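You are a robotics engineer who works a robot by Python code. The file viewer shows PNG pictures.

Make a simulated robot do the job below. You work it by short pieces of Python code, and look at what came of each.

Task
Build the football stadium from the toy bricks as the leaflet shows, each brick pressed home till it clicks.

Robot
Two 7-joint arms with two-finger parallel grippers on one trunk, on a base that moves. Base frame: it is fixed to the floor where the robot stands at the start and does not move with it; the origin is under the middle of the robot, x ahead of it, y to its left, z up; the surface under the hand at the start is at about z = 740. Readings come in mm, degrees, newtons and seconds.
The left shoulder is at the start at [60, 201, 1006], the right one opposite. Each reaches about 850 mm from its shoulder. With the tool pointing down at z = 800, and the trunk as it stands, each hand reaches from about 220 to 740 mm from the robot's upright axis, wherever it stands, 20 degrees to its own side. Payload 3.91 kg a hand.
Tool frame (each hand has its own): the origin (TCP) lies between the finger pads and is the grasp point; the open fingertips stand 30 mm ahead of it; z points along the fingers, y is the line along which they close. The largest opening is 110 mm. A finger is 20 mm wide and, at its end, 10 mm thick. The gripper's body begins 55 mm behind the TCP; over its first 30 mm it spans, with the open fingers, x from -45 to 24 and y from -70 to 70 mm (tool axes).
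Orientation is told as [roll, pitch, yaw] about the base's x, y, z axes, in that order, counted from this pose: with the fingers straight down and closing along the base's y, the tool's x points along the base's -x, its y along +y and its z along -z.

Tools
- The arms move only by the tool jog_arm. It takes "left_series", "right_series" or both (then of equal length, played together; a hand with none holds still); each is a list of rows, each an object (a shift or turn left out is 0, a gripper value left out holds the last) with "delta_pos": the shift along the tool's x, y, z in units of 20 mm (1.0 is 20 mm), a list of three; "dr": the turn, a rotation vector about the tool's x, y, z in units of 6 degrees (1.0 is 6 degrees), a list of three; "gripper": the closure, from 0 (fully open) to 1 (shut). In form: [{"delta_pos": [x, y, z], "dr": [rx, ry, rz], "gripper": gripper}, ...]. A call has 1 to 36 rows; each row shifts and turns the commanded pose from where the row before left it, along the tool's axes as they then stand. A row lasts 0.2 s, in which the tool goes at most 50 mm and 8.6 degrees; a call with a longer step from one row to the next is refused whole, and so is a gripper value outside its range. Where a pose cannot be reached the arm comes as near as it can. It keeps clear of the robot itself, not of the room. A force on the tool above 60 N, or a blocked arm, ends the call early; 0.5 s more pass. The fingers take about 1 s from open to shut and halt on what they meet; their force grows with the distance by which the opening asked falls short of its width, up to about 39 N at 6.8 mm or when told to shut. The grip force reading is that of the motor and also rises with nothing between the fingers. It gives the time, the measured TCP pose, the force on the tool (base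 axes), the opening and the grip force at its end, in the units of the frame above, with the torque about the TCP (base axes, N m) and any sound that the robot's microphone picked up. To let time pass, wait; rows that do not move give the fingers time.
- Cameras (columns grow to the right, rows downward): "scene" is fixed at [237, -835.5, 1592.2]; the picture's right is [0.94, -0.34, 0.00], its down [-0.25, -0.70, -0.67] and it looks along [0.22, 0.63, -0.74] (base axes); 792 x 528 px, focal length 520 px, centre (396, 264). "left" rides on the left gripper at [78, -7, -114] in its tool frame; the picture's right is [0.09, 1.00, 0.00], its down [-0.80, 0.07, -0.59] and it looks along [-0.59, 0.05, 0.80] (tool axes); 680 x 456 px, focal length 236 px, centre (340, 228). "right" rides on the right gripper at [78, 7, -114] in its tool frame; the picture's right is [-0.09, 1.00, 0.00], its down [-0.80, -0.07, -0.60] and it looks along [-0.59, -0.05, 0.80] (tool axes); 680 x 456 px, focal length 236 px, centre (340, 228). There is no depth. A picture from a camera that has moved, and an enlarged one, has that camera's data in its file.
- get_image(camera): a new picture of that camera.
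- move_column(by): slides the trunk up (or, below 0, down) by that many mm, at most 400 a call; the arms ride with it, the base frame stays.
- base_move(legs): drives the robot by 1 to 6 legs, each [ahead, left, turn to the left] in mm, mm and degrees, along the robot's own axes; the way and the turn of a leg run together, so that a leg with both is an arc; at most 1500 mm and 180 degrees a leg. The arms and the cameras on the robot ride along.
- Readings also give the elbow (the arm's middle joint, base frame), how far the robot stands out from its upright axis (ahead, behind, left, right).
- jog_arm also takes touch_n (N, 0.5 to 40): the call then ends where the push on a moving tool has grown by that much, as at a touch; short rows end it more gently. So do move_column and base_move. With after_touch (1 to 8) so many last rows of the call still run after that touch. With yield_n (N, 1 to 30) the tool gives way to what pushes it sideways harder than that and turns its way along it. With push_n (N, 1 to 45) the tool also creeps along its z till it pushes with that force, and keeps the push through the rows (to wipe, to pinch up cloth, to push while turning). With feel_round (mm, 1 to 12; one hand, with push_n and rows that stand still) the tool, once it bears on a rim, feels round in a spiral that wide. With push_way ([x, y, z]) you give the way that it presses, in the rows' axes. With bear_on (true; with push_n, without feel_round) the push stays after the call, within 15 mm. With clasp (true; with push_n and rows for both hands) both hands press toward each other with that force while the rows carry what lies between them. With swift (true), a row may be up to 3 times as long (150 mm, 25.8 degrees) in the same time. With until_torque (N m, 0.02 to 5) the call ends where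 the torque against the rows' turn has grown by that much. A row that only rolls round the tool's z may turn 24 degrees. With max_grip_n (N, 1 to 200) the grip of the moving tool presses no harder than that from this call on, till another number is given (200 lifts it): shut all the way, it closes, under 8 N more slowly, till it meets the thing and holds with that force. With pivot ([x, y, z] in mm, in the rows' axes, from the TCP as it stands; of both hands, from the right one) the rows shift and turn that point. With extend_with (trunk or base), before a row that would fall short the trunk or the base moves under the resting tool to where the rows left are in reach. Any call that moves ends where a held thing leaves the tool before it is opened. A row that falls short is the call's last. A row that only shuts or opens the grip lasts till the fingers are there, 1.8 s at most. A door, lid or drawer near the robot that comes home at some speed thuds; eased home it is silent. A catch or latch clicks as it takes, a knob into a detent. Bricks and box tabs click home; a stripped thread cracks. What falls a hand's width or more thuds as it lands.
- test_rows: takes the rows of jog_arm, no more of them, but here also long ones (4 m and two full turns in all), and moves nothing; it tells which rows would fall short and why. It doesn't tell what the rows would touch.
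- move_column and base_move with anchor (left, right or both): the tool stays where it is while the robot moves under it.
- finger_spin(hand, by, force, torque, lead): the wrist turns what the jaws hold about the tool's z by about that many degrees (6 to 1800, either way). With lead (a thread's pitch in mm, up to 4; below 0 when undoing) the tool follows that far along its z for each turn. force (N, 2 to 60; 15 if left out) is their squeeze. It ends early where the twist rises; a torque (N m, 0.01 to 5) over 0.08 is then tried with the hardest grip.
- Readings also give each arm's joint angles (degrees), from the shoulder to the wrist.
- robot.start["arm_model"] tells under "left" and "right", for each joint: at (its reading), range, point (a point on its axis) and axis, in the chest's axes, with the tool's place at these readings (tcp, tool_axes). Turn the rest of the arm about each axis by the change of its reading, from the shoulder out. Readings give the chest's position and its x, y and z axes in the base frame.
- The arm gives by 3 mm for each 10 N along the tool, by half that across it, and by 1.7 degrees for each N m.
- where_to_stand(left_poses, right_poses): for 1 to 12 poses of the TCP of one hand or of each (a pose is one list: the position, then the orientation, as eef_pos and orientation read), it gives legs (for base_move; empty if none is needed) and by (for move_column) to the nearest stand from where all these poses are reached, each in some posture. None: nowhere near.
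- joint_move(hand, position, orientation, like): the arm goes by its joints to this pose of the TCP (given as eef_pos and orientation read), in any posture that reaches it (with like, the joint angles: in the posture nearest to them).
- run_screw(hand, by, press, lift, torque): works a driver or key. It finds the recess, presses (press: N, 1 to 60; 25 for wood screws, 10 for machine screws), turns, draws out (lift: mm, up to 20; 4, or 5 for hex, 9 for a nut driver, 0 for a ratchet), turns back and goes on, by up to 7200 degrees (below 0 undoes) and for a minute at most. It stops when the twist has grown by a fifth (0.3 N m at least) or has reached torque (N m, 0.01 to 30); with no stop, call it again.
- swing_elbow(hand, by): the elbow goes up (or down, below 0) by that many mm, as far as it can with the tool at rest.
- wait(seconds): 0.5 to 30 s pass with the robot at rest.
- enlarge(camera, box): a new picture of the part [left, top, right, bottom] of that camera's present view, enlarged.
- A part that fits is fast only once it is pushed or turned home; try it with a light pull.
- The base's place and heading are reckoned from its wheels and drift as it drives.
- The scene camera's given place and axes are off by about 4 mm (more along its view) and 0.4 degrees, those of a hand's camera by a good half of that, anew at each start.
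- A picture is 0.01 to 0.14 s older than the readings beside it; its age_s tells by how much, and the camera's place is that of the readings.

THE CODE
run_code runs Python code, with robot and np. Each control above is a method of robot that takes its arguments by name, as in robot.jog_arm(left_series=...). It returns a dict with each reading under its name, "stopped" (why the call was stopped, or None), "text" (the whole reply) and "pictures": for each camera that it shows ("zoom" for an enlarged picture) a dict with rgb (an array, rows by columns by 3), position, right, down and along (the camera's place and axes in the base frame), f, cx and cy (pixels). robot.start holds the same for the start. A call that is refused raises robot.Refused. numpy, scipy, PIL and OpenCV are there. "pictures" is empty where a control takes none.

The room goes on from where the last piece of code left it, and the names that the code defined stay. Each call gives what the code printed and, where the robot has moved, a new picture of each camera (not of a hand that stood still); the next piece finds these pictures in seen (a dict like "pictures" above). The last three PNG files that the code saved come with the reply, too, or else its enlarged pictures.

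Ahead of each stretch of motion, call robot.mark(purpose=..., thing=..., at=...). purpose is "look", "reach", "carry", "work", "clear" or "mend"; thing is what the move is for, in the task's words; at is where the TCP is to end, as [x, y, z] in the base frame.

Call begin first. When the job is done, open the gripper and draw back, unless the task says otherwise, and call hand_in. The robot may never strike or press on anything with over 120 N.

Request:
begin()

```text
The code runs in /workdir/runs/start0.
time: 0.0
left_eef_pos: [520.1, 100.0, 988.8]
left_orientation: [0.0, 0.0, 0.0]
left_contact_force: [0.1, -0.3, -0.9]
left_moment: [0.03, 0.01, 0.02]
left_width: 110.2
left_grip_force: 0.0
left_joint angles: [-25.8, 36.9, -10.4, 78.1, -13.6, 71.9, 22.1]
left_elbow: [244.0, 211.6, 1292.4]
right_eef_pos: [356.7, -267.0, 1045.9]
right_orientation: [-0.1, 0.1, 0.1]
right_contact_force: [-0.7, -0.3, 0.4]
right_moment: [0.01, 0.03, -0.01]
right_width: 110.3
right_grip_force: 0.1
right_joint angles: [2.2, -0.7, 6.7, 106.5, -20.5, 76.7, 9.6]
right_elbow: [55.0, -317.3, 1320.9]
trunk travel left (down, up): [-450.0, 140.0]
robot x, y, heading: [0.3, 1.0, 0.1]
stands out: [568.0, 287.0, 294.0, 383.0]
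chest position: [3.1, -0.1, 1005.8]
chest axes: [[1.0, 0.0, -0.0016], [0.0, 1.0, 0.0005], [0.0016, -0.0005, 1.0]]
at 0 s; pictures: scene, right, left
```

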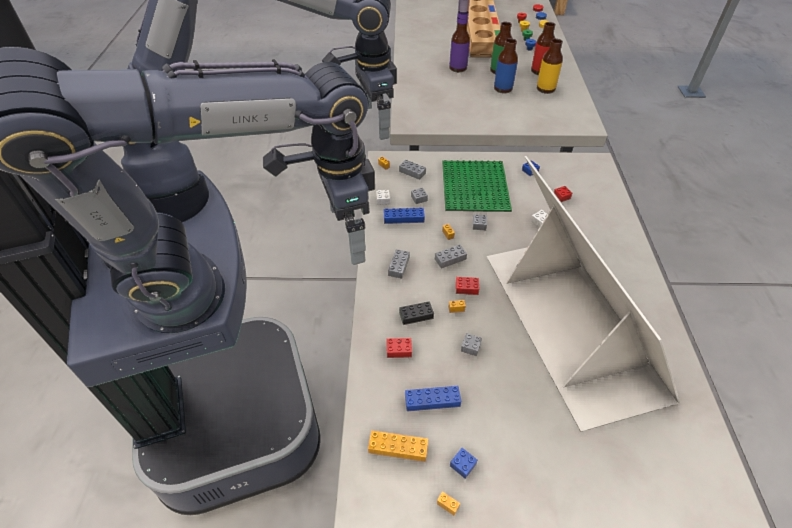

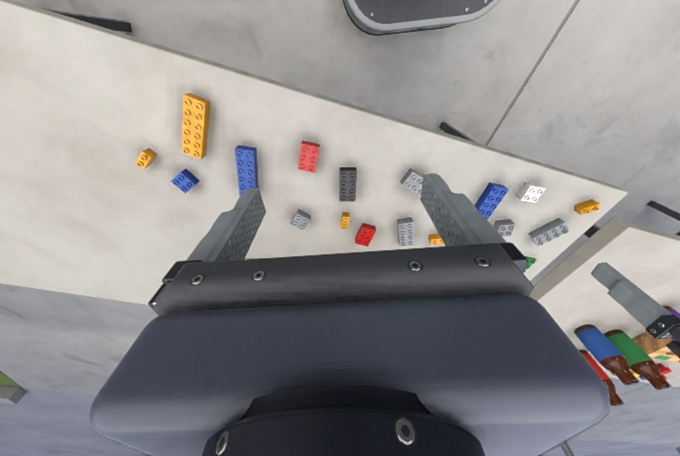

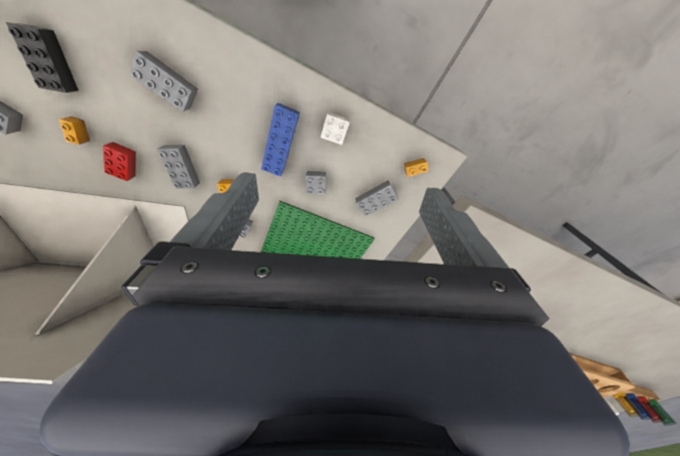

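```python
print(robot.start.keys())
for k,v in robot.start['pictures'].items():
    print(k,{a:(b if a!='rgb' else b.shape) for a,b in v.items()})
print(robot.start['arm_model'])
r=robot.enlarge(camera='scene',box=[470,130,730,450])
r=robot.enlarge(camera='scene',box=[360,140,600,300])
r=robot.enlarge(camera='scene',box=[350,280,550,528])
```

```text
dict_keys(['stopped', 'text', 'time', 'left_eef_pos', 'left_orientation', 'left_contact_force', 'left_moment', 'left_width', 'left_grip_force', 'left_joint angles', 'left_elbow', 'right_eef_pos', 'right_orientation', 'right_contact_force', 'right_moment', 'right_width', 'right_grip_force', 'right_joint angles', 'right_elbow', 'trunk travel left (down, up)', 'robot x, y, heading', 'stands out', 'chest position', 'chest axes', 'pictures', 'arm_model'])
scene {'position': array([ 237. , -835.5, 1592.2]), 'right': array([ 0.9419, -0.3359,  0.    ]), 'down': array([-0.2497, -0.7002, -0.6689]), 'along': array([ 0.2246,  0.63  , -0.7434]), 'f': 519.9, 'cx': 396.0, 'cy': 264.0, 'age_s': 0.093, 'rgb': (528, 792, 3)}
right {'position': array([ 279.3, -259.7, 1160.2]), 'right': array([ 8.840e-02,  9.961e-01, -1.000e-04]), 'down': array([ 0.8019, -0.0711,  0.5932]), 'along': array([ 0.5908, -0.0526, -0.8051]), 'f': 236.5, 'cx': 340.0, 'cy': 228.0, 'age_s': 0.083, 'rgb': (456, 680, 3)}
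left {'position': array([ 441.5,   93.1, 1101.2]), 'right': array([-0.0894,  0.996 ,  0.    ]), 'down': array([0.8012, 0.0719, 0.594 ]), 'along': array([ 0.5917,  0.0531, -0.8044]), 'f': 236.5, 'cx': 340.0, 'cy': 228.0, 'age_s': 0.084, 'rgb': (456, 680, 3)}
{'left': {'at': [-25.77, 36.91, -10.38, 78.09, -13.61, 71.94, 22.08], 'range': [[-129.0, 129.0], [-84.0, 118.0], [-147.0, 147.0], [2.0, 152.0], [-164.0, 164.0], [-115.0, 115.0], [-172.0, 172.0]], 'point': [[58.6, 146.6, -150.9], [58.4, 201.9, 0.2], [113.1, 204.9, 85.5], [240.7, 211.8, 284.6], [328.7, 176.1, 253.9], [515.8, 100.3, 188.7], [516.0, 100.3, 118.7]], 'axis': [[-0.0015, 0.3434, 0.9392], [0.4352, 0.8458, -0.3085], [-0.5395, -0.0293, -0.8415], [0.2982, 0.928, -0.2235], [-0.8818, 0.3574, 0.3077], [0.3758, 0.9267, 0.0004], [-0.0024, 0.0005, 1.0]], 'slides': [False, False, False, False, False, False, False], 'tcp': [516.3, 100.2, -16.3], 'tool_axes': [[-1.0, -0.0001, -0.0024], [-0.0001, 1.0, -0.0005], [0.0024, -0.0005, -1.0]]}, 'right': {'at': [2.23, -0.72, 6.7, 106.46, -20.47, 76.7, 9.64], 'range': [[-129.0, 129.0], [-84.0, 118.0], [-147.0, 147.0], [2.0, 152.0], [-164.0, 164.0], [-115.0, 115.0], [-172.0, 172.0]], 'point': [[58.6, -145.8, -150.8], [58.4, -200.9, 0.4], [56.9, -235.6, 95.7], [53.6, -316.5, 318.0], [149.5, -300.2, 295.3], [353.1, -265.6, 246.9], [353.3, -265.7, 176.9]], 'axis': [[0.0015, 0.3425, -0.9395], [0.0383, 0.9388, 0.3423], [-0.014, -0.342, 0.9396], [-0.0785, 0.9372, 0.3399], [0.96, 0.163, -0.2278], [-0.1676, 0.9859, -0.0007], [0.0023, -0.0003, -1.0]], 'slides': [False, False, False, False, False, False, False], 'tcp': [353.6, -265.7, 41.9], 'tool_axes': [[-1.0, -0.0001, -0.0023], [-0.0001, 1.0, -0.0003], [0.0023, -0.0003, -1.0]]}}
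at 0 s; pictures: 002_zoom.png, 003_zoom.png, 004_zoom.png
```

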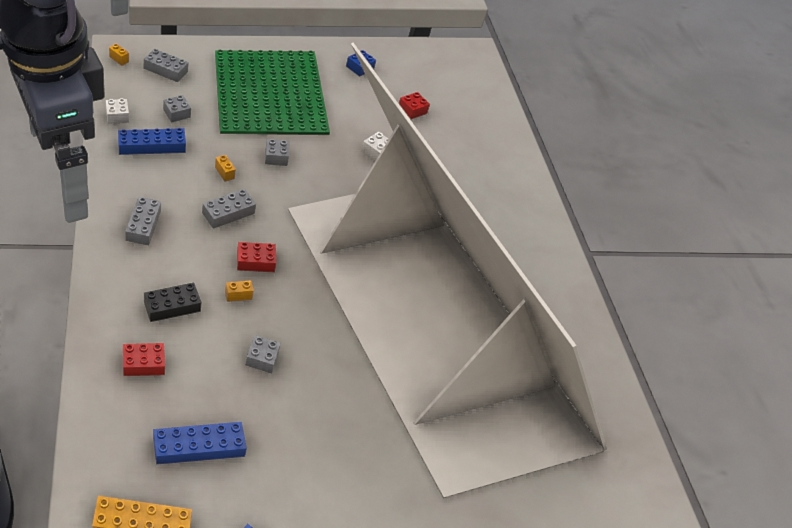

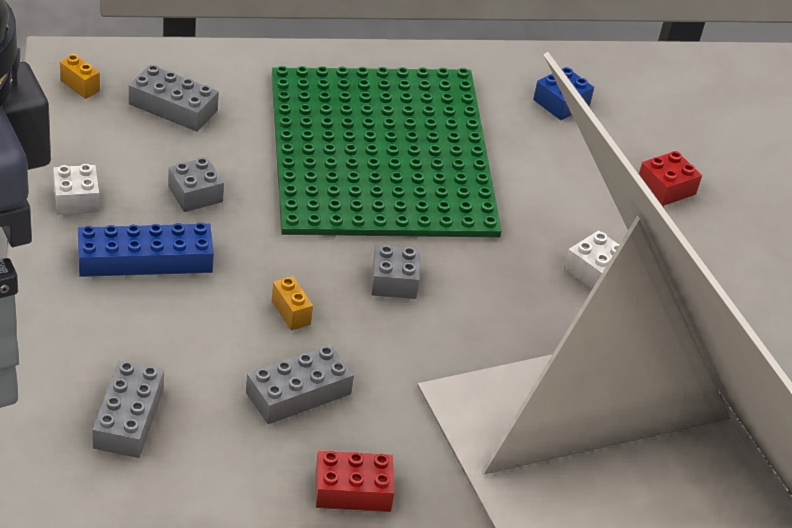

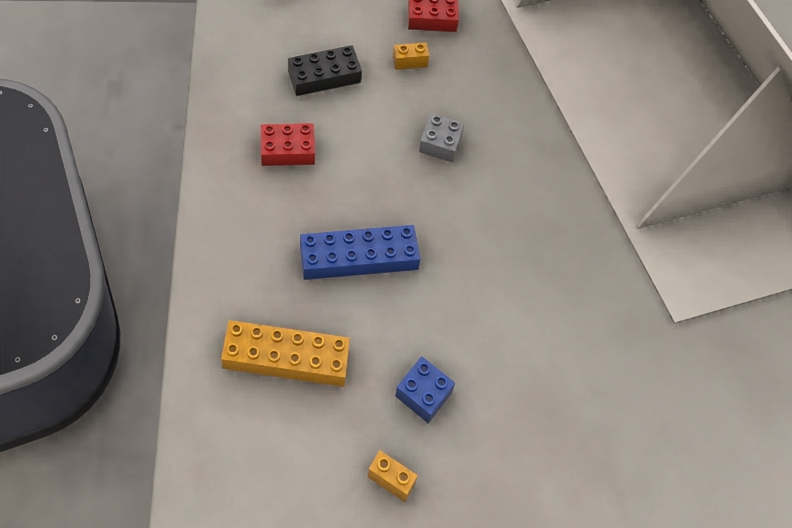

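```python
import numpy as np, cv2
from PIL import Image
from scipy.spatial.transform import Rotation as Rot
np.set_printoptions(precision=1,suppress=True,linewidth=150)
def ray(c,u,v):
    d=np.array(c['along'])+np.array(c['right'])*(u-c['cx'])/c['f']+np.array(c['down'])*(v-c['cy'])/c['f']
    return d
def onz(c,u,v,z=740):
    d=ray(c,u,v);p=np.array(c['position']);return p+d*(z-p[2])/d[2]
def proj(c,P):
    P=np.asarray(P,float);d=P-np.array(c['position'])
    a=d@np.array(c['along'])
    return np.stack([c['cx']+c['f']*(d@np.array(c['right']))/a,c['cy']+c['f']*(d@np.array(c['down']))/a],-1)
S=robot.start['pictures']['scene'];L0=robot.start['pictures']['left'];R0=robot.start['pictures']['right']
for n,p in dict(st1=(487,256),st2=(582,430),st3=(679,402),pl1=(442,160),pl2=(503,161),pl3=(511,211),pl4=(445,210),t1=(372,152),t2=(610,153),t3=(335,527),t4=(770,527),u1=(391,135),u2=(606,135),
  blue=(531,168),red=(563,193),white=(540,217)).items():
    print(n,onz(S,*p))
for z in (900,950,1000,1050):
    print(z,onz(S,527,157,z),onz(S,659,339,z))
```

```text
st1 [ 694.2 -159.   740. ]
st2 [ 666.1 -580.6  740. ]
st3 [ 857.9 -593.7  740. ]
pl1 [737.3 199.5 740. ]
pl2 [889.8 140.5 740. ]
pl3 [815.6 -44.  740. ]
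pl4 [666.1  13.1 740. ]
t1 [571.  296.9 740. ]
t2 [1181.5   74.4  740. ]
t3 [ 227.4 -587.2  740. ]
t4 [ 848.2 -808.6  740. ]
u1 [646.5 355.5 740. ]
u2 [1221.4  150.5  740. ]
blue [945.4  88.4 740. ]
red [970.5 -28.2 740. ]
white [871.  -86.5 740. ]
900 [823.6 -47.6 900. ] [ 785.1 -539.6  900. ]
950 [ 781.2 -104.5  950. ] [ 745.5 -560.9  950. ]
1000 [ 738.9 -161.4 1000. ] [ 705.9 -582.3 1000. ]
1050 [ 696.5 -218.3 1050. ] [ 666.3 -603.7 1050. ]
at 0 s; pictures: none, as the robot has not moved
```

```python
th=np.arctan2(-(571-227.4),(296.9+587.2)); print(np.degrees(th))
E1=np.array([np.cos(th),np.sin(th),0]);E2=np.array([-np.sin(th),np.cos(th),0]);EZ=np.array([0,0,1.])
TM=np.stack([E1,E2,EZ])
def tf(p): return TM@np.array(p,float)
def ft(p): return TM.T@np.array(p,float)
for p in [(441,123),(470,140),(50,13),(131,25),(131,31)]:
    print('foot',p,tf(onz(R0,*p,20)))
for p in [(345,0),(360,30),(420,30),(480,12),(497,0)]:
    print('base',p,onz(R0,*p,200),onz(R0,*p,100))
for p in [(268,319),(300,360),(312,420),(290,460),(170,485),(135,450)]:
    print('baseS',p,onz(S,*p,200),onz(S,*p,250))
for p in [(245,260),(232,345),(215,190)]:
    print('chest',p,onz(S,*p,850),onz(S,*p,800))
r=robot.enlarge(camera='right',box=[330,0,680,235])
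r=robot.enlarge(camera='right',box=[0,0,350,235])
r=robot.enlarge(camera='left',box=[330,0,680,300])
```

```text
-21.23830759585396
foot (441, 123) [469.2 366.6  20. ]
foot (470, 140) [497.8 536.5  20. ]
foot (50, 13) [  531.  -1172.8    20. ]
foot (131, 25) [ 486.4 -901.1   20. ]
foot (131, 31) [ 505.1 -904.9   20. ]
base (345, 0) [ 153.5 -233.9  200. ] [ 140.4 -231.2  100. ]
base (360, 30) [ 225.4 -192.5  200. ] [ 219.8 -185.5  100. ]
base (420, 30) [241.9  -6.1 200. ] [238.   20.4 100. ]
base (480, 12) [215.7 169.4 200. ] [209.  214.1 100. ]
base (497, 0) [193.1 212.5 200. ] [184.1 261.7 100. ]
baseS (268, 319) [179.4 256.5 200. ] [181.4 217.3 250. ]
baseS (300, 360) [244.3  68.2 200. ] [244.1  35.8 250. ]
baseS (312, 420) [ 233.3 -136.3  200. ] [ 233.4 -161.4  250. ]
baseS (290, 460) [ 150.9 -227.9  200. ] [ 154.  -249.7  250. ]
baseS (170, 485) [-157.2 -187.5  200. ] [-143.  -210.8  250. ]
baseS (135, 450) [-241.3  -59.   200. ] [-224.1  -86.9  250. ]
chest (245, 260) [189.7 -98.6 850. ] [186.5 -49.  800. ]
chest (232, 345) [ 139.4 -286.6  850. ] [ 132.9 -249.6  800. ]
chest (215, 190) [159.4 133.9 850. ] [154.2 199.2 800. ]
at 0 s; pictures: 005_zoom.png, 006_zoom.png, 007_zoom.png
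```

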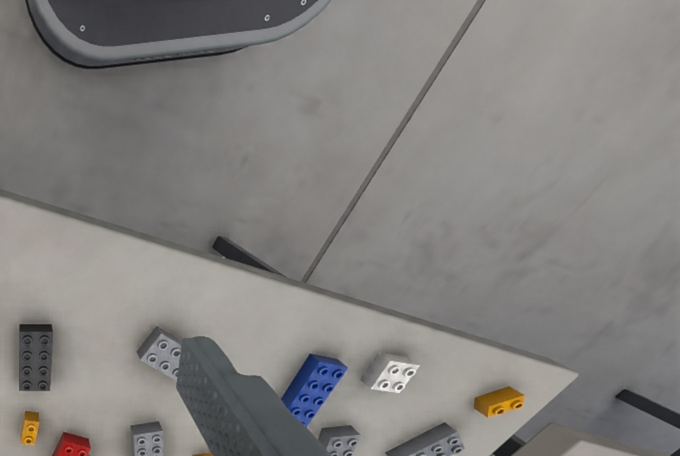

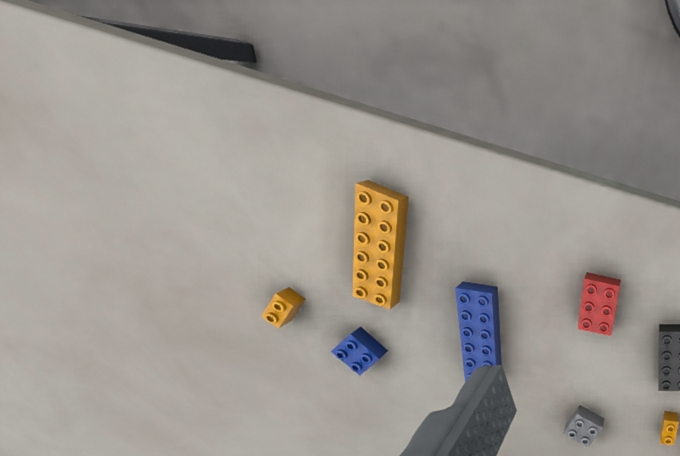

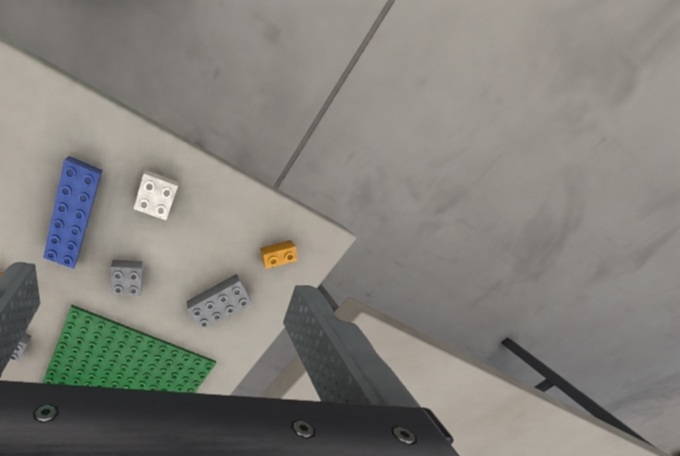

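```python
from scipy.optimize import least_squares, minimize
AM=robot.start['arm_model']
R00=np.diag([-1.,1,-1])
def o2R(o): return Rot.from_euler('xyz',o,degrees=True).as_matrix()@R00
def R2o(R): return Rot.from_matrix(R@R00.T).as_euler('xyz',degrees=True)
def rod(a,t):
    K=np.array([[0,-a[2],a[1]],[a[2],0,-a[0]],[-a[1],a[0],0]]);return np.eye(3)+np.sin(t)*K+(1-np.cos(t))*K@K
_M={h:(np.array(AM[h]['at']),np.array(AM[h]['point']),np.array(AM[h]['axis'])/np.linalg.norm(AM[h]['axis'],axis=1)[:,None],np.array(AM[h]['tcp']),np.array(AM[h]['tool_axes']).T,np.array(AM[h]['range'])) for h in('left','right')}
def fk(h,q):
    at,P,A,t,TA,_=_M[h];R=np.eye(3);p=np.zeros(3);pts=[]
    for i in range(7):
        pts.append(R@P[i]+p)
        Ri=rod(A[i],np.radians(q[i]-at[i]));p=R@(P[i]-Ri@P[i])+p;R=R@Ri
    return R@t+p,R@TA,np.array(pts)
CAM={}
for h in('left','right'):
    c=robot.start['pictures'][h];R=o2R(robot.start[h+'_orientation']);p=np.array(robot.start[h+'_eef_pos'])
    CAM[h]=(R.T@(c['position']-p),R.T@np.stack([c['right'],c['down'],c['along']],1));print(h,CAM[h][0],np.round(CAM[h][1],4).tolist())
# leaflet corners, table frame
LB=[tf([858,-594,745]),tf([886,-172,745]),tf([739,-161,1000]),tf([706,-582,1000])]
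LB=np.array(LB);print(LB)
nrm=np.cross(LB[1]-LB[0],LB[3]-LB[0]);nrm/=np.linalg.norm(nrm);print(np.round(nrm,2).tolist())
G=np.array([(1-a)*((1-b)*LB[0]+b*LB[3])+a*((1-b)*LB[1]+b*LB[2]) for a in np.linspace(0,1,5) for b in np.linspace(0,1,4)])
GD=np.array([(1-a)*((1-b)*LB[0]+b*LB[3])+a*((1-b)*LB[1]+b*LB[2]) for a in np.linspace(0,1,15) for b in np.linspace(0,1,10)])
mask={}
for h,poly in dict(left=[(35,456),(50,400),(130,310),(120,285),(150,243),(185,235),(240,170),(260,178),(245,250),(440,260),(418,205),(430,185),(452,190),(505,265),(530,280),(550,322),(630,440),(635,456)],
   right=[(100,456),(88,410),(160,315),(146,300),(172,260),(190,255),(250,185),(267,200),(250,255),(440,245),(420,185),(432,170),(465,195),(505,242),(525,252),(535,295),(612,400),(600,456)]).items():
    m=np.ones((458,682),np.uint8);m[0]=0;m[-1]=0;m[:,0]=0;m[:,-1]=0;cv2.fillPoly(m,[np.array(poly)+1],0)
    mask[h]=cv2.distanceTransform(m,cv2.DIST_L2,5)-cv2.distanceTransform(1-m,cv2.DIST_L2,5)
from scipy.ndimage import map_coordinates
def evalq(h,q,ch):
    t,R,pts=fk(h,q);t=t+ch;pts=pts+ch
    cp=t+R@CAM[h][0];CR=R@CAM[h][1]
    def pr(X):
        d=(X-cp)@CR;z=np.maximum(d[:,2],20);return np.stack([340+236.5*d[:,0]/z,228+236.5*d[:,1]/z],1)
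    uv=pr(G);ua=(LB[1]-LB[0])/np.linalg.norm(LB[1]-LB[0]);ub=np.cross(nrm,ua)
    J=np.stack([pr(G+ua)-uv,pr(G+ub)-uv],2);sv=np.linalg.svd(J,compute_uv=False)[:,1]
    cl=np.clip(uv,[0,0],[680,456]);md=map_coordinates(mask[h],[cl[:,1]+1,cl[:,0]+1],order=1)-np.linalg.norm(uv-cl,axis=1)
    body=[(t+R@[0,s,30],10) for s in(-65,65)]+[(t+R@[0,s,-70],40) for s in(-50,50)]+[(cp,35),(t+R@[0,0,-140],50)]+[(pts[3]*(1-a)+pts[5]*a,55) for a in(0,.25,.5,.75,1)]
    clr=min(np.linalg.norm(GD-b,axis=1).min()-r for b,r in body)
    front=(cp-LB[0])@nrm
    return sv,md,clr,front,t,R,pts,cp
def cost(q,h,ch):
    sv,md,clr,front,t,R,pts,cp=evalq(h,q,ch);rg=_M[h][5]
    return -sv.min()*np.sign(front)-0.002*min(front,100)+0.003*np.maximum(0,6-md).sum()+0.02*max(0,60-clr)+0.02*np.maximum(0,rg[:,0]+12-q).sum()+0.02*np.maximum(0,q-rg[:,1]+12).sum()+0.02*max(0,25-q[3])+0.0004*np.abs(q-_M[h][0]).sum()+0.01*max(0,1060-pts[3][2])
rng=np.random.default_rng(0)
import time
for h in('left','right'):
  for dz in (0,):
    ch=np.array([193,120,1006+dz]);res=[]
    t0=time.time()
    while time.time()-t0<20:
        q0=_M[h][0].copy();q0[1]=(55 if h=='left' else 55);q0[3]=35;q0[4:]+=rng.normal(0,1,3)*[40,20,80]
        r=minimize(cost,q0,args=(h,ch),method='Powell',options=dict(maxfev=1500));res.append((r.fun,r.x))
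    res.sort(key=lambda x:x[0])
    for f,q in res[:4]:
        sv,md,clr,front,t,R,pts,cp=evalq(h,q,ch)
        print(h,round(f,2),q,'res',round(sv.min(),2),'md',md.min().round(),'clr',round(clr),'tcp',t,R2o(R),'cam',cp)
```

```text
left [  78.6   -6.9 -112.4] [[0.0894, -0.8012, -0.5917], [0.996, 0.0719, 0.0531], [0.0, -0.594, 0.8044]]
right [  77.6    7.2 -114.2] [[-0.0901, -0.8007, -0.5921], [0.9959, -0.0735, -0.0522], [-0.0018, -0.5945, 0.8042]]
[[1014.9 -242.8  745. ]
 [ 888.1  160.6  745. ]
 [ 747.1  117.6 1000. ]
 [ 868.9 -286.7 1000. ]]
[0.82, 0.26, 0.51]
left -0.26 [ 11.8  62.3  -2.8  60.3  46.1  66.2 129. ] res 0.16 md 6.0 clr 60 tcp [827.9 266.8 846. ] [ 56.4  19.4 177.1] cam [888.  361.3 925.5]
left -0.24 [-23.   44.4 -10.4  41.5  36.8  59.3  50.2] res 0.1 md 6.0 clr 161 tcp [ 855.3   86.9 1222.7] [-61.   15.5  37.5] cam [ 750.2  126.1 1302. ]
left -0.23 [-34.7  45.6  -3.8  43.3 -42.8  78.5  -3.4] res 0.08 md 6.0 clr 127 tcp [ 826.9  165.2 1174.1] [ 31.1 -19.9 -39.1] cam [ 704.7  182.1 1234.4]
left -0.23 [-19.4  36.9 -12.7  35.    2.9  92.8  11.8] res 0.07 md 6.0 clr 216 tcp [ 790.2  267.8 1211.1] [-19.2 -15.3   6.5] cam [ 683.   286.1 1295. ]
right -0.36 [-20.4  50.5   6.5  35.  -13.  103.  160. ] res 0.29 md 6.0 clr 63 tcp [ 763.5   75.8 1106.2] [  -9.8    3.3 -136.5] cam [ 833.3  105.2 1221.8]
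right -0.21 [ -8.2  22.7  -3.6  65.  -21.7  61.9 152.5] res 0.1 md 6.0 clr 103 tcp [ 800.1 -151.9 1154.4] [  19.1   26.5 -143.5] cam [ 798.2 -115.2 1287.6]
right -0.15 [-45.   53.6   4.5  43.  -60.   62.6 101.6] res 0.08 md 6.0 clr 170 tcp [ 818.   260.8 1189.6] [ 45.8 -34.6 -60.9] cam [ 696.4  321.4 1215.3]
right -0.12 [ 27.4  37.7  16.2  29.5  20.1  85.5 125.7] res 0.04 md 6.0 clr 153 tcp [ 819.7 -270.9 1190.7] [ -16.4   52.3 -153.9] cam [ 803.1 -322.7 1317.8]
at 0 s; pictures: none, as the robot has not moved
```

```python
def cma(f,x0,s0,it=60,n=40,seed=0):
    rg=np.random.default_rng(seed);m=np.array(x0,float);C=np.diag(np.array(s0,float)**2);best=(1e9,None)
    for i in range(it):
        X=rg.multivariate_normal(m,C,n);F=np.array([f(x) for x in X]);o=np.argsort(F)[:n//4]
        if F[o[0]]<best[0]:best=(F[o[0]],X[o[0]])
        D=X[o]-m;m=X[o].mean(0);C=0.7*C+0.3*D.T@D/len(o)
    return best
for h,dz,q0s in [('right',130,[[-10,55,5,35,-10,95,150],[0,55,5,35,30,70,-120]]),('right',0,[[-20,50,6,35,-13,100,155]]),('left',0,[[5,65,-3,35,30,60,140]]),('left',130,[[-15,65,-3,35,20,80,140]])]:
    ch=np.array([203,100,1006+dz])
    for q0 in q0s:
        f,q=cma(lambda x:cost(x,h,ch),q0,[10,8,15,8,20,15,20],it=70)
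        sv,md,clr,front,t,R,pts,cp=evalq(h,q,ch)
        print(h,dz,round(f,2),q,'res',round(sv.min(),2),round(sv.mean(),2),'md',md.min().round(),'clr',round(clr),'tcp',t,R2o(R),'cam',cp)
```

```text
right 130 -0.51 [ -6.6  65.3  -4.1  25.  -16.1  95.7 160. ] res 0.45 0.64 md 6.0 clr 61 tcp [ 862.3  -92.1 1085.8] [  -1.5   -3.8 -155.3] cam [ 943.9  -66.  1194.3]
right 130 -0.44 [  -7.9   56.6    5.2   34.7  -54.3  101.5 -156.8] res 0.38 0.53 md 6.0 clr 98 tcp [ 833.4 -177.3 1164.7] [ 31.    4.8 164.8] cam [ 913.7 -144.6 1272.4]
right 0 -0.41 [-16.6  52.7 -10.1  27.8  -5.5 103.  160. ] res 0.36 0.56 md 10.0 clr 60 tcp [ 817.6  -35.3 1093.4] [  -5.8    2.5 -150.9] cam [ 890.   -16.4 1209.6]
left 0 -0.4 [ -3.3  61.3 -10.5  31.   55.   98.8 142.2] res 0.33 0.53 md 6.0 clr 105 tcp [ 838.2  162.9 1070.5] [ 63.2  28.5 157.1] cam [ 922.5  239.5 1147.1]
left 130 -0.41 [ -6.1  62.3 -19.3  36.7  23.3  80.2 160. ] res 0.32 0.48 md 6.0 clr 138 tcp [ 878.2  251.  1063.8] [ 24.5   8.8 168.8] cam [ 949.8  290.8 1174.1]
at 0 s; pictures: none, as the robot has not moved
```

```python
for h,dz,q0s in [('right',0,[[-10,52,-10,28,-5,103,155]]),('left',0,[[-5,61,-10,31,55,98,142]])]:
    ch=np.array([198,200,1006+dz])
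    for q0 in q0s:
        f,q=cma(lambda x:cost(x,h,ch),q0,[10,8,15,8,20,15,20],it=90)
        sv,md,clr,front,t,R,pts,cp=evalq(h,q,ch)
        print(h,dz,round(f,2),q,'res',round(sv.min(),2),round(sv.mean(),2),'md',md.min().round(),'clr',round(clr),'tcp',t,R2o(R),'cam',cp)
BR=dict(o12a=(383,160),g24a=(412,166),w22a=(382,193),g22a=(419,193),b26a=(404,212),o12b=(448,229),g22b=(480,219),g24b=(399,261),g24c=(450,253),r23a=(467,283),k24=(416,310),o12c=(457,304),r23b=(399,345),g22c=(471,342),b26b=(433,395),o26=(398,442),b22a=(463,460),o12d=(448,501),b22b=(531,165),r22=(563,191),w22b=(541,214))
for n,p in BR.items(): print(n,tf(onz(S,*p,760)))
```

```text
right 0 -0.44 [-12.   48.3 -10.5  31.6 -10.9 103.  159.9] res 0.38 0.58 md 6.0 clr 60 tcp [ 804.5  -10.9 1097.1] [  -1.6   -0.3 -157.2] cam [ 880.5    9.6 1210.6]
left 0 -0.41 [ -8.   68.8  -8.   25.1  59.4  95.4 144.7] res 0.33 0.53 md 6.0 clr 105 tcp [ 838.5  181.6 1064.4] [ 69.3  30.1 157.5] cam [ 927.2  261.3 1132.6]
o12a [458.  421.8 760. ]
g24a [534.3 398.4 760. ]
w22a [461.5 288.9 760. ]
g22a [552.3 291.5 760. ]
b26a [516.7 221.5 760. ]
o12b [618.5 166.8 760. ]
g22b [694.5 202.3 760. ]
g24b [508.7  64.4 760. ]
g24c [620.   91.3 760. ]
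r23a [651.9   6.4 760. ]
k24 [545.8 -66.7 760. ]
o12c [628.3 -49.3 760. ]
r23b [ 513.9 -150.   760. ]
g22c [ 650.3 -139.4  760. ]
b26b [ 576.1 -251.8  760. ]
o26 [ 516.8 -338.4  760. ]
b22a [ 622.1 -365.2  760. ]
o12d [ 595.5 -428.8  760. ]
b22b [843.3 411.3 760. ]
r22 [907. 309. 760.]
w22b [839.6 223.6 760. ]
at 0 s; pictures: none, as the robot has not moved
```

```python
D=ft([195,200,0])[:2];t=th
V=np.array([[np.sin(t)/t,-(1-np.cos(t))/t],[(1-np.cos(t))/t,np.sin(t)/t]]);al=np.linalg.solve(V,D);print(D,al)
robot.mark(purpose='reach',thing='the building plate and the leaflet',at=list(ft([715,300,989])))
r=robot.base_move(legs=[[float(al[0]),float(al[1]),float(np.degrees(th))]])
print(r['text']);last=r
```

```text
[254.2 115.8] [229.8 161.6]
time: 2.3
left_eef_pos: [774.0, 24.7, 988.7]
left_orientation: [0.1, 0.1, -21.2]
left_contact_force: [0.9, 0.0, 0.9]
left_moment: [0.01, 0.02, -0.04]
left_width: 110.2
left_grip_force: 0.1
left_joint angles: [-25.8, 37.0, -10.4, 78.0, -13.6, 72.1, 22.1]
left_elbow: [560.5, 228.6, 1287.6]
right_eef_pos: [491.0, -259.9, 1045.8]
right_orientation: [0.2, 0.2, -21.1]
right_contact_force: [-1.1, -0.6, -0.5]
right_moment: [0.01, 0.0, -0.02]
right_width: 110.3
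right_grip_force: 0.0
right_joint angles: [2.2, -0.7, 6.7, 106.4, -20.4, 76.8, 9.6]
right_elbow: [193.3, -198.2, 1322.9]
trunk travel left (down, up): [-450.0, 140.0]
robot x, y, heading: [255.4, 118.6, -21.0]
stands out: [569.0, 287.0, 294.0, 383.0]
chest position: [255.6, 117.9, 1005.8]
chest axes: [[0.933, -0.36, -0.0018], [0.36, 0.933, 0.0004], [0.0016, -0.001, 1.0]]
at 2 s; pictures: scene, right, left
```

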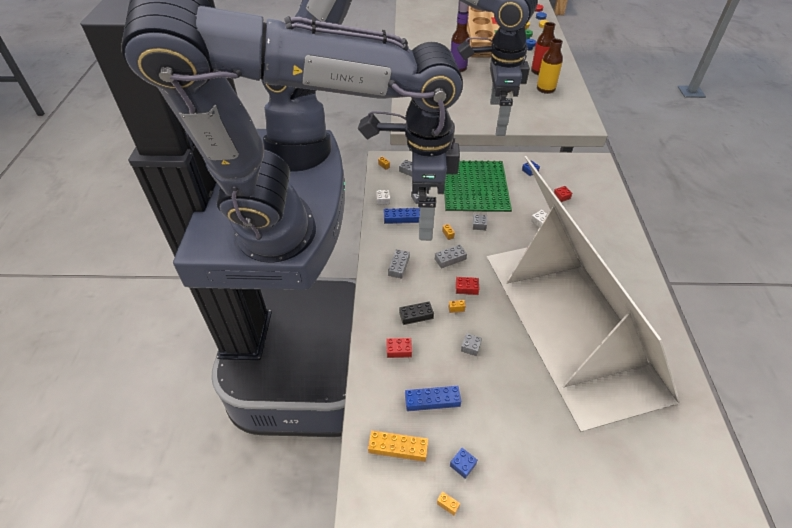

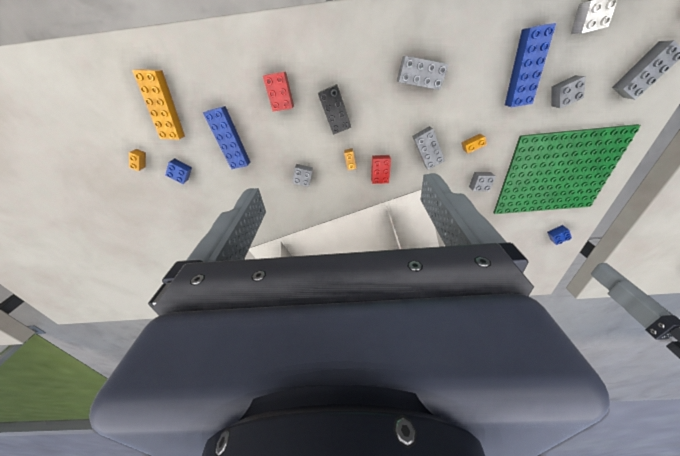

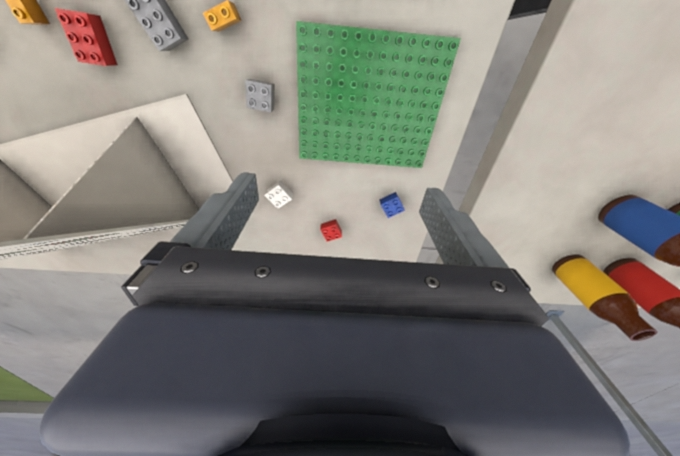

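```python
P1=dict(seen)
Z={}
def zoom(cam,box):
    r=robot.enlarge(camera=cam,box=[int(b) for b in box]);return r['pictures']['zoom']
Z['l1_plate']=zoom('left',[250,10,490,175])
Z['r1_a']=zoom('right',[110,50,330,200]);Z['r1_b']=zoom('right',[300,45,520,200]);Z['r1_c']=zoom('right',[470,0,680,140])
Z['r1_plate']=zoom('right',[470,110,650,230])
Z['l1_st']=zoom('left',[0,150,240,310])
print({k:v for k,v in Z['l1_plate'].items() if k!='rgb'})
im=P1['left']['rgb'].copy()
uv=proj(P1['left'],np.array([ft(x) for x in LB]));print(uv)
im=cv2.polylines(np.ascontiguousarray(im),[uv.astype(np.int32)],True,(255,0,0),1)
Image.fromarray(im).save('a.png');Image.fromarray(Z['l1_plate']['rgb']).save('b.png');Image.fromarray(Z['l1_st']['rgb']).save('c.png')
```

```text
{'position': array([ 700.2,   46. , 1101.3]), 'right': array([0.3, 1. , 0. ]), 'down': array([ 0.8, -0.2,  0.6]), 'along': array([ 0.6, -0.2, -0.8]), 'f': 653.7, 'cx': 257.1, 'cy': 602.5, 'age_s': 0.071}
[[  59.2  254.5]
 [ 252.6  217.6]
 [  16.2  256. ]
 [-419.1  335.3]]
at 2 s; pictures: a.png, b.png, c.png
```

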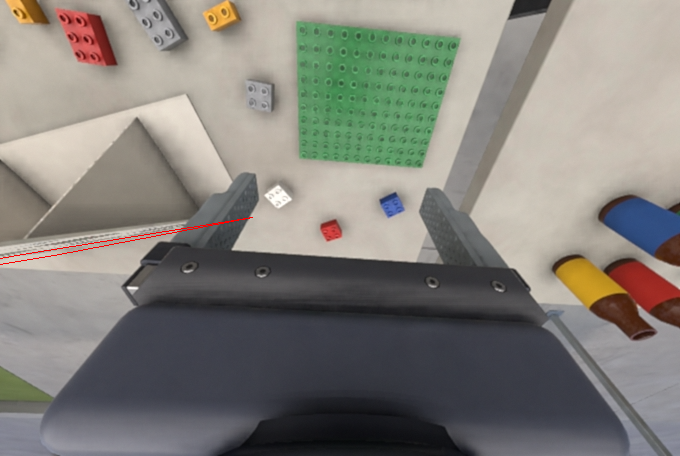

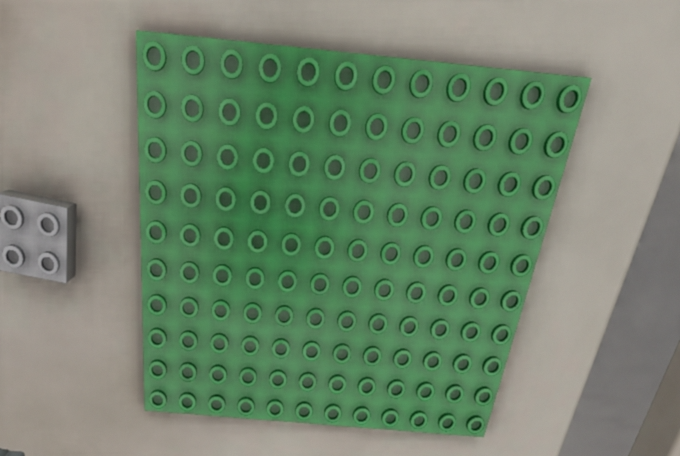

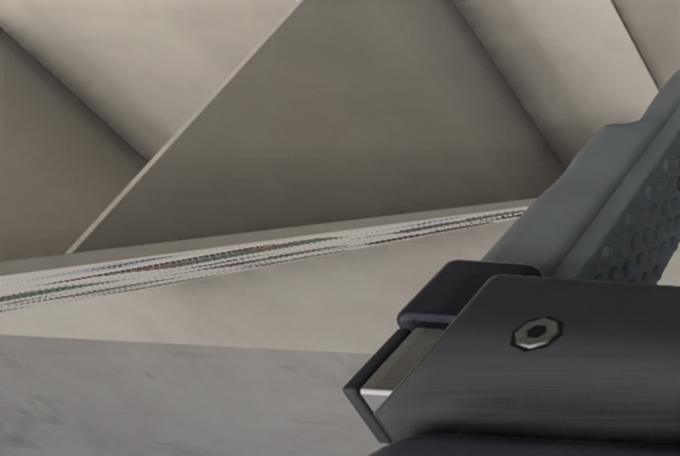

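```python
from scipy.spatial.transform import Slerp
def pose(h,r=None):
    r=r or last;return np.array(r[h+'_eef_pos'],float),o2R(r[h+'_orientation'])
THD=np.degrees(th)
def Ry(yaw,roll=0,pitch=0):
    "tool orientation, angles in the table frame"
    return TM.T@o2R([roll,pitch,yaw])
def dense(wps,blend=40):
    "wps: list of (p,R,g); corners rounded"
    P=[np.array(w[0],float) for w in wps];Rs=Rot.from_matrix([w[1] for w in wps]);sl=Slerp(np.arange(len(wps)),Rs)
    s=np.linspace(0,len(wps)-1,200*(len(wps)-1)+1);P=np.array(P)
    X=np.stack([np.interp(s,np.arange(len(wps)),P[:,k]) for k in range(3)],1)
    for i in range(1,len(wps)-1):
        b=blend[i-1] if np.ndim(blend) else blend
        la=np.linalg.norm(P[i]-P[i-1]);lb=np.linalg.norm(P[i+1]-P[i])
        if la<1 or lb<1 or b<=0: continue
        fa=min(.5,b/la);fb=min(.5,b/lb);A=P[i]+(P[i-1]-P[i])*fa;B=P[i]+(P[i+1]-P[i])*fb
        m=(s>=i-fa)&(s<=i+fb);u=np.where(s[m]<i,(s[m]-i+fa)/fa*.5,.5+(s[m]-i)/fb*.5)[:,None]
        X[m]=(1-u)**2*A+2*u*(1-u)*P[i]+u**2*B
    g=np.interp(s,np.arange(len(wps)),[w[2] for w in wps])
    return X,sl(s),g
def plan(wps,v=40,w=8,blend=40,n=None,ease=True):
    X,Rs,g=dense(wps,blend)
    ds=np.maximum(np.linalg.norm(np.diff(X,axis=0),axis=1)/v,np.degrees((Rs[:-1].inv()*Rs[1:]).magnitude())/w)+1e-9
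    c=np.r_[0,np.cumsum(ds)];T=c[-1]
    N=n or max(1,int(np.ceil(T+(1.3 if ease and T>1 else 0))))
    wt=np.ones(N)
    if ease and N>=3: wt[0]=.55;wt[-1]=.35
    if ease and N>=6: wt[-2]=.75
    u=np.r_[0,np.cumsum(wt)]/wt.sum()*T
    idx=np.interp(u,c,np.arange(len(c)))
    Xs=np.stack([np.interp(idx,np.arange(len(c)),X[:,k]) for k in range(3)],1)
    Rr=Slerp(np.arange(len(c)),Rs)(np.clip(idx,0,len(c)-1)).as_matrix();gs=np.interp(idx,np.arange(len(c)),g)
    return Xs,Rr,gs
def torows(Xs,Rr,gs):
    rows=[]
    for i in range(1,len(Xs)):
        d=Rr[i-1].T@(Xs[i]-Xs[i-1]);dr=np.degrees(Rot.from_matrix(Rr[i-1].T@Rr[i]).as_rotvec())
        rows.append(dict(delta_pos=[float(x) for x in d/20],dr=[float(x) for x in dr/6],gripper=float(np.clip(gs[i],0,1))))
    return rows
GR=dict(left=0.,right=0.)
def mkrows(h,wps,**k):
    p,R=pose(h);W=[(p,R,GR[h])]
    for w in wps:
        W.append((w[0],W[-1][1] if w[1] is None else w[1],W[-1][2] if len(w)<3 or w[2] is None else w[2]))
    return torows(*plan(W,**k))
def show(r,hs):
    out=['t=%.1f stopped=%s'%(r['time'],r['stopped'])]
    for h in hs:
        p,R=pose(h,r);out.append('%s T%s ori%s F%s M%s w=%.1f gf=%.1f q=%s'%(h,tf(p),R2o(TM@R),np.array(r[h+'_contact_force']),r[h+'_moment'],r[h+'_width'],r[h+'_grip_force'],np.round(r[h+'_joint angles']).astype(int).tolist()))
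    known=('time:','left_','right_','trunk travel','robot x','stands out','chest ')
    out+=[l for l in r['text'].split('\n') if not l.startswith(known)]
    print('\n'.join(out))
def run(rows,**k):
    global last
    r=robot.jog_arm(**{h+'_series':v for h,v in rows.items()},**k);last=r
    for h,v in rows.items():
        gs=[x['gripper'] for x in v if 'gripper' in x]
        if gs: GR[h]=gs[-1]
    show(r,rows.keys());return r
rows=mkrows('right',[(ft([660,-42,1105]),Ry(-70)),(ft([804,-11,1102]),Ry(-156))],blend=60)
print(len(rows));print(robot.test_rows(right_series=rows)['text'])
```

```text
21
every row is in reach
at 2 s; pictures: scene
```

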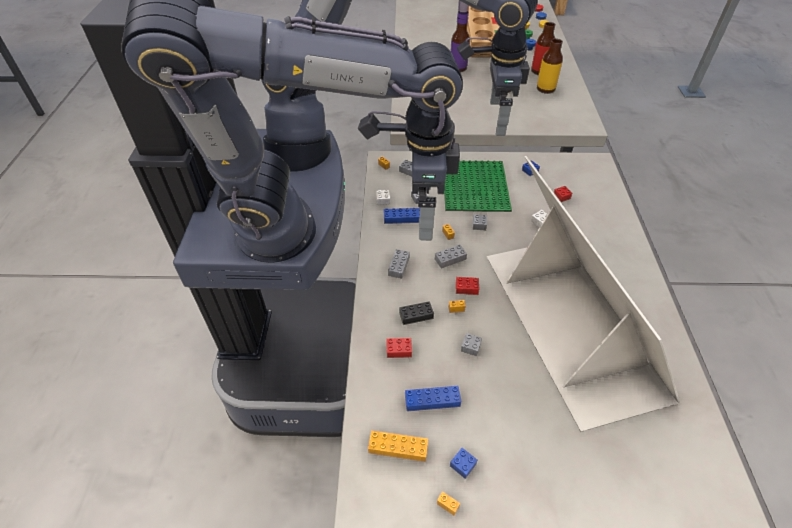

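```python
robot.mark(purpose='look',thing='the leaflet',at=list(ft([804,-11,1102])))
r=run(dict(right=rows))
```

```text
t=7.7 stopped=None
right T[ 803.   -11.3 1102.6] ori[   0.1   -0.1 -156.1] F[ 0.1 -0.2 -0.3] M[0.03, 0.01, -0.04] w=110.3 gf=0.0 q=[-13, 47, -11, 32, -12, 102, 159]
right joints allow a turn about the tool's z of: [10.0, -340.0]
at 8 s; pictures: scene, right
```

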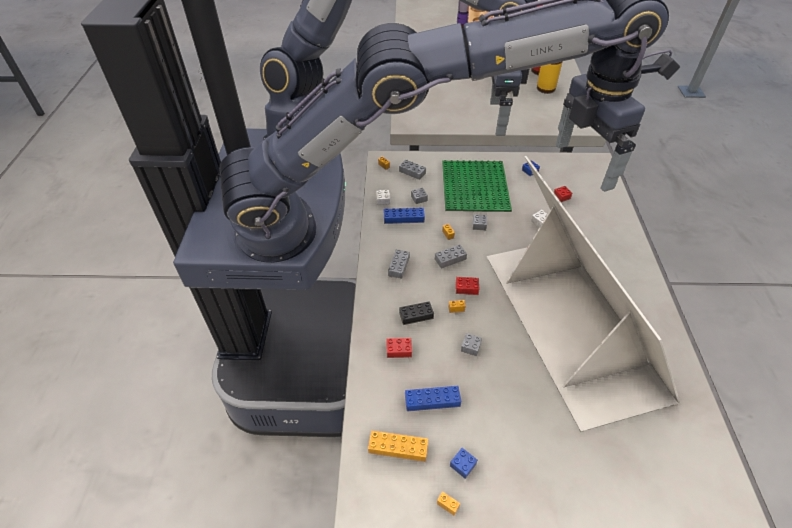

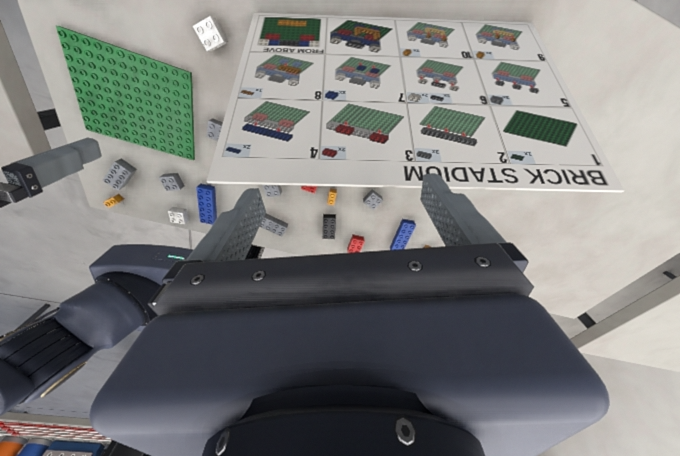

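```python
P2=dict(seen);C=P2['right']
src=np.float32([[623.5,190],[205,182],[252,13],[530,22]]);dst=np.float32([[0,0],[420,0],[420,297],[0,297]])
H=cv2.getPerspectiveTransform(dst,src)
def H2(H,p):
    p=np.c_[p,np.ones(len(p))]@H.T;return p[:,:2]/p[:,2:]
pan={}
for j in range(3):
  for i in range(4):
    x0=4+i*103-3;y0=28+j*88-4;w=109;hh=96
    uv=H2(H,np.array([[x0,y0],[x0+w,y0],[x0+w,y0+hh],[x0,y0+hh]]));a=uv.min(0)-1;b=uv.max(0)+1
    z=zoom('right',[a[0],max(a[1],0),b[0]+1,b[1]+1]);s=z['f']/C['f']
    K=np.array([[s,0,z['cx']-s*C['cx']],[0,s,z['cy']-s*C['cy']],[0,0,1]]);k=8
    M=K@H@np.array([[1/k,0,x0],[0,1/k,y0],[0,0,1]])
    pan[j*4+i+1]=cv2.warpPerspective(z['rgb'],M,(w*k,hh*k),flags=cv2.INTER_CUBIC|cv2.WARP_INVERSE_MAP)
    Z['leaf%d'%(j*4+i+1)]=z
for j in range(3):
    Image.fromarray(np.vstack([np.hstack([pan[j*4+1],pan[j*4+2]]),np.hstack([pan[j*4+3],pan[j*4+4]])])).save('leaf%d.png'%j)
```

```text
at 8 s; pictures: leaf0.png, leaf1.png, leaf2.png
```

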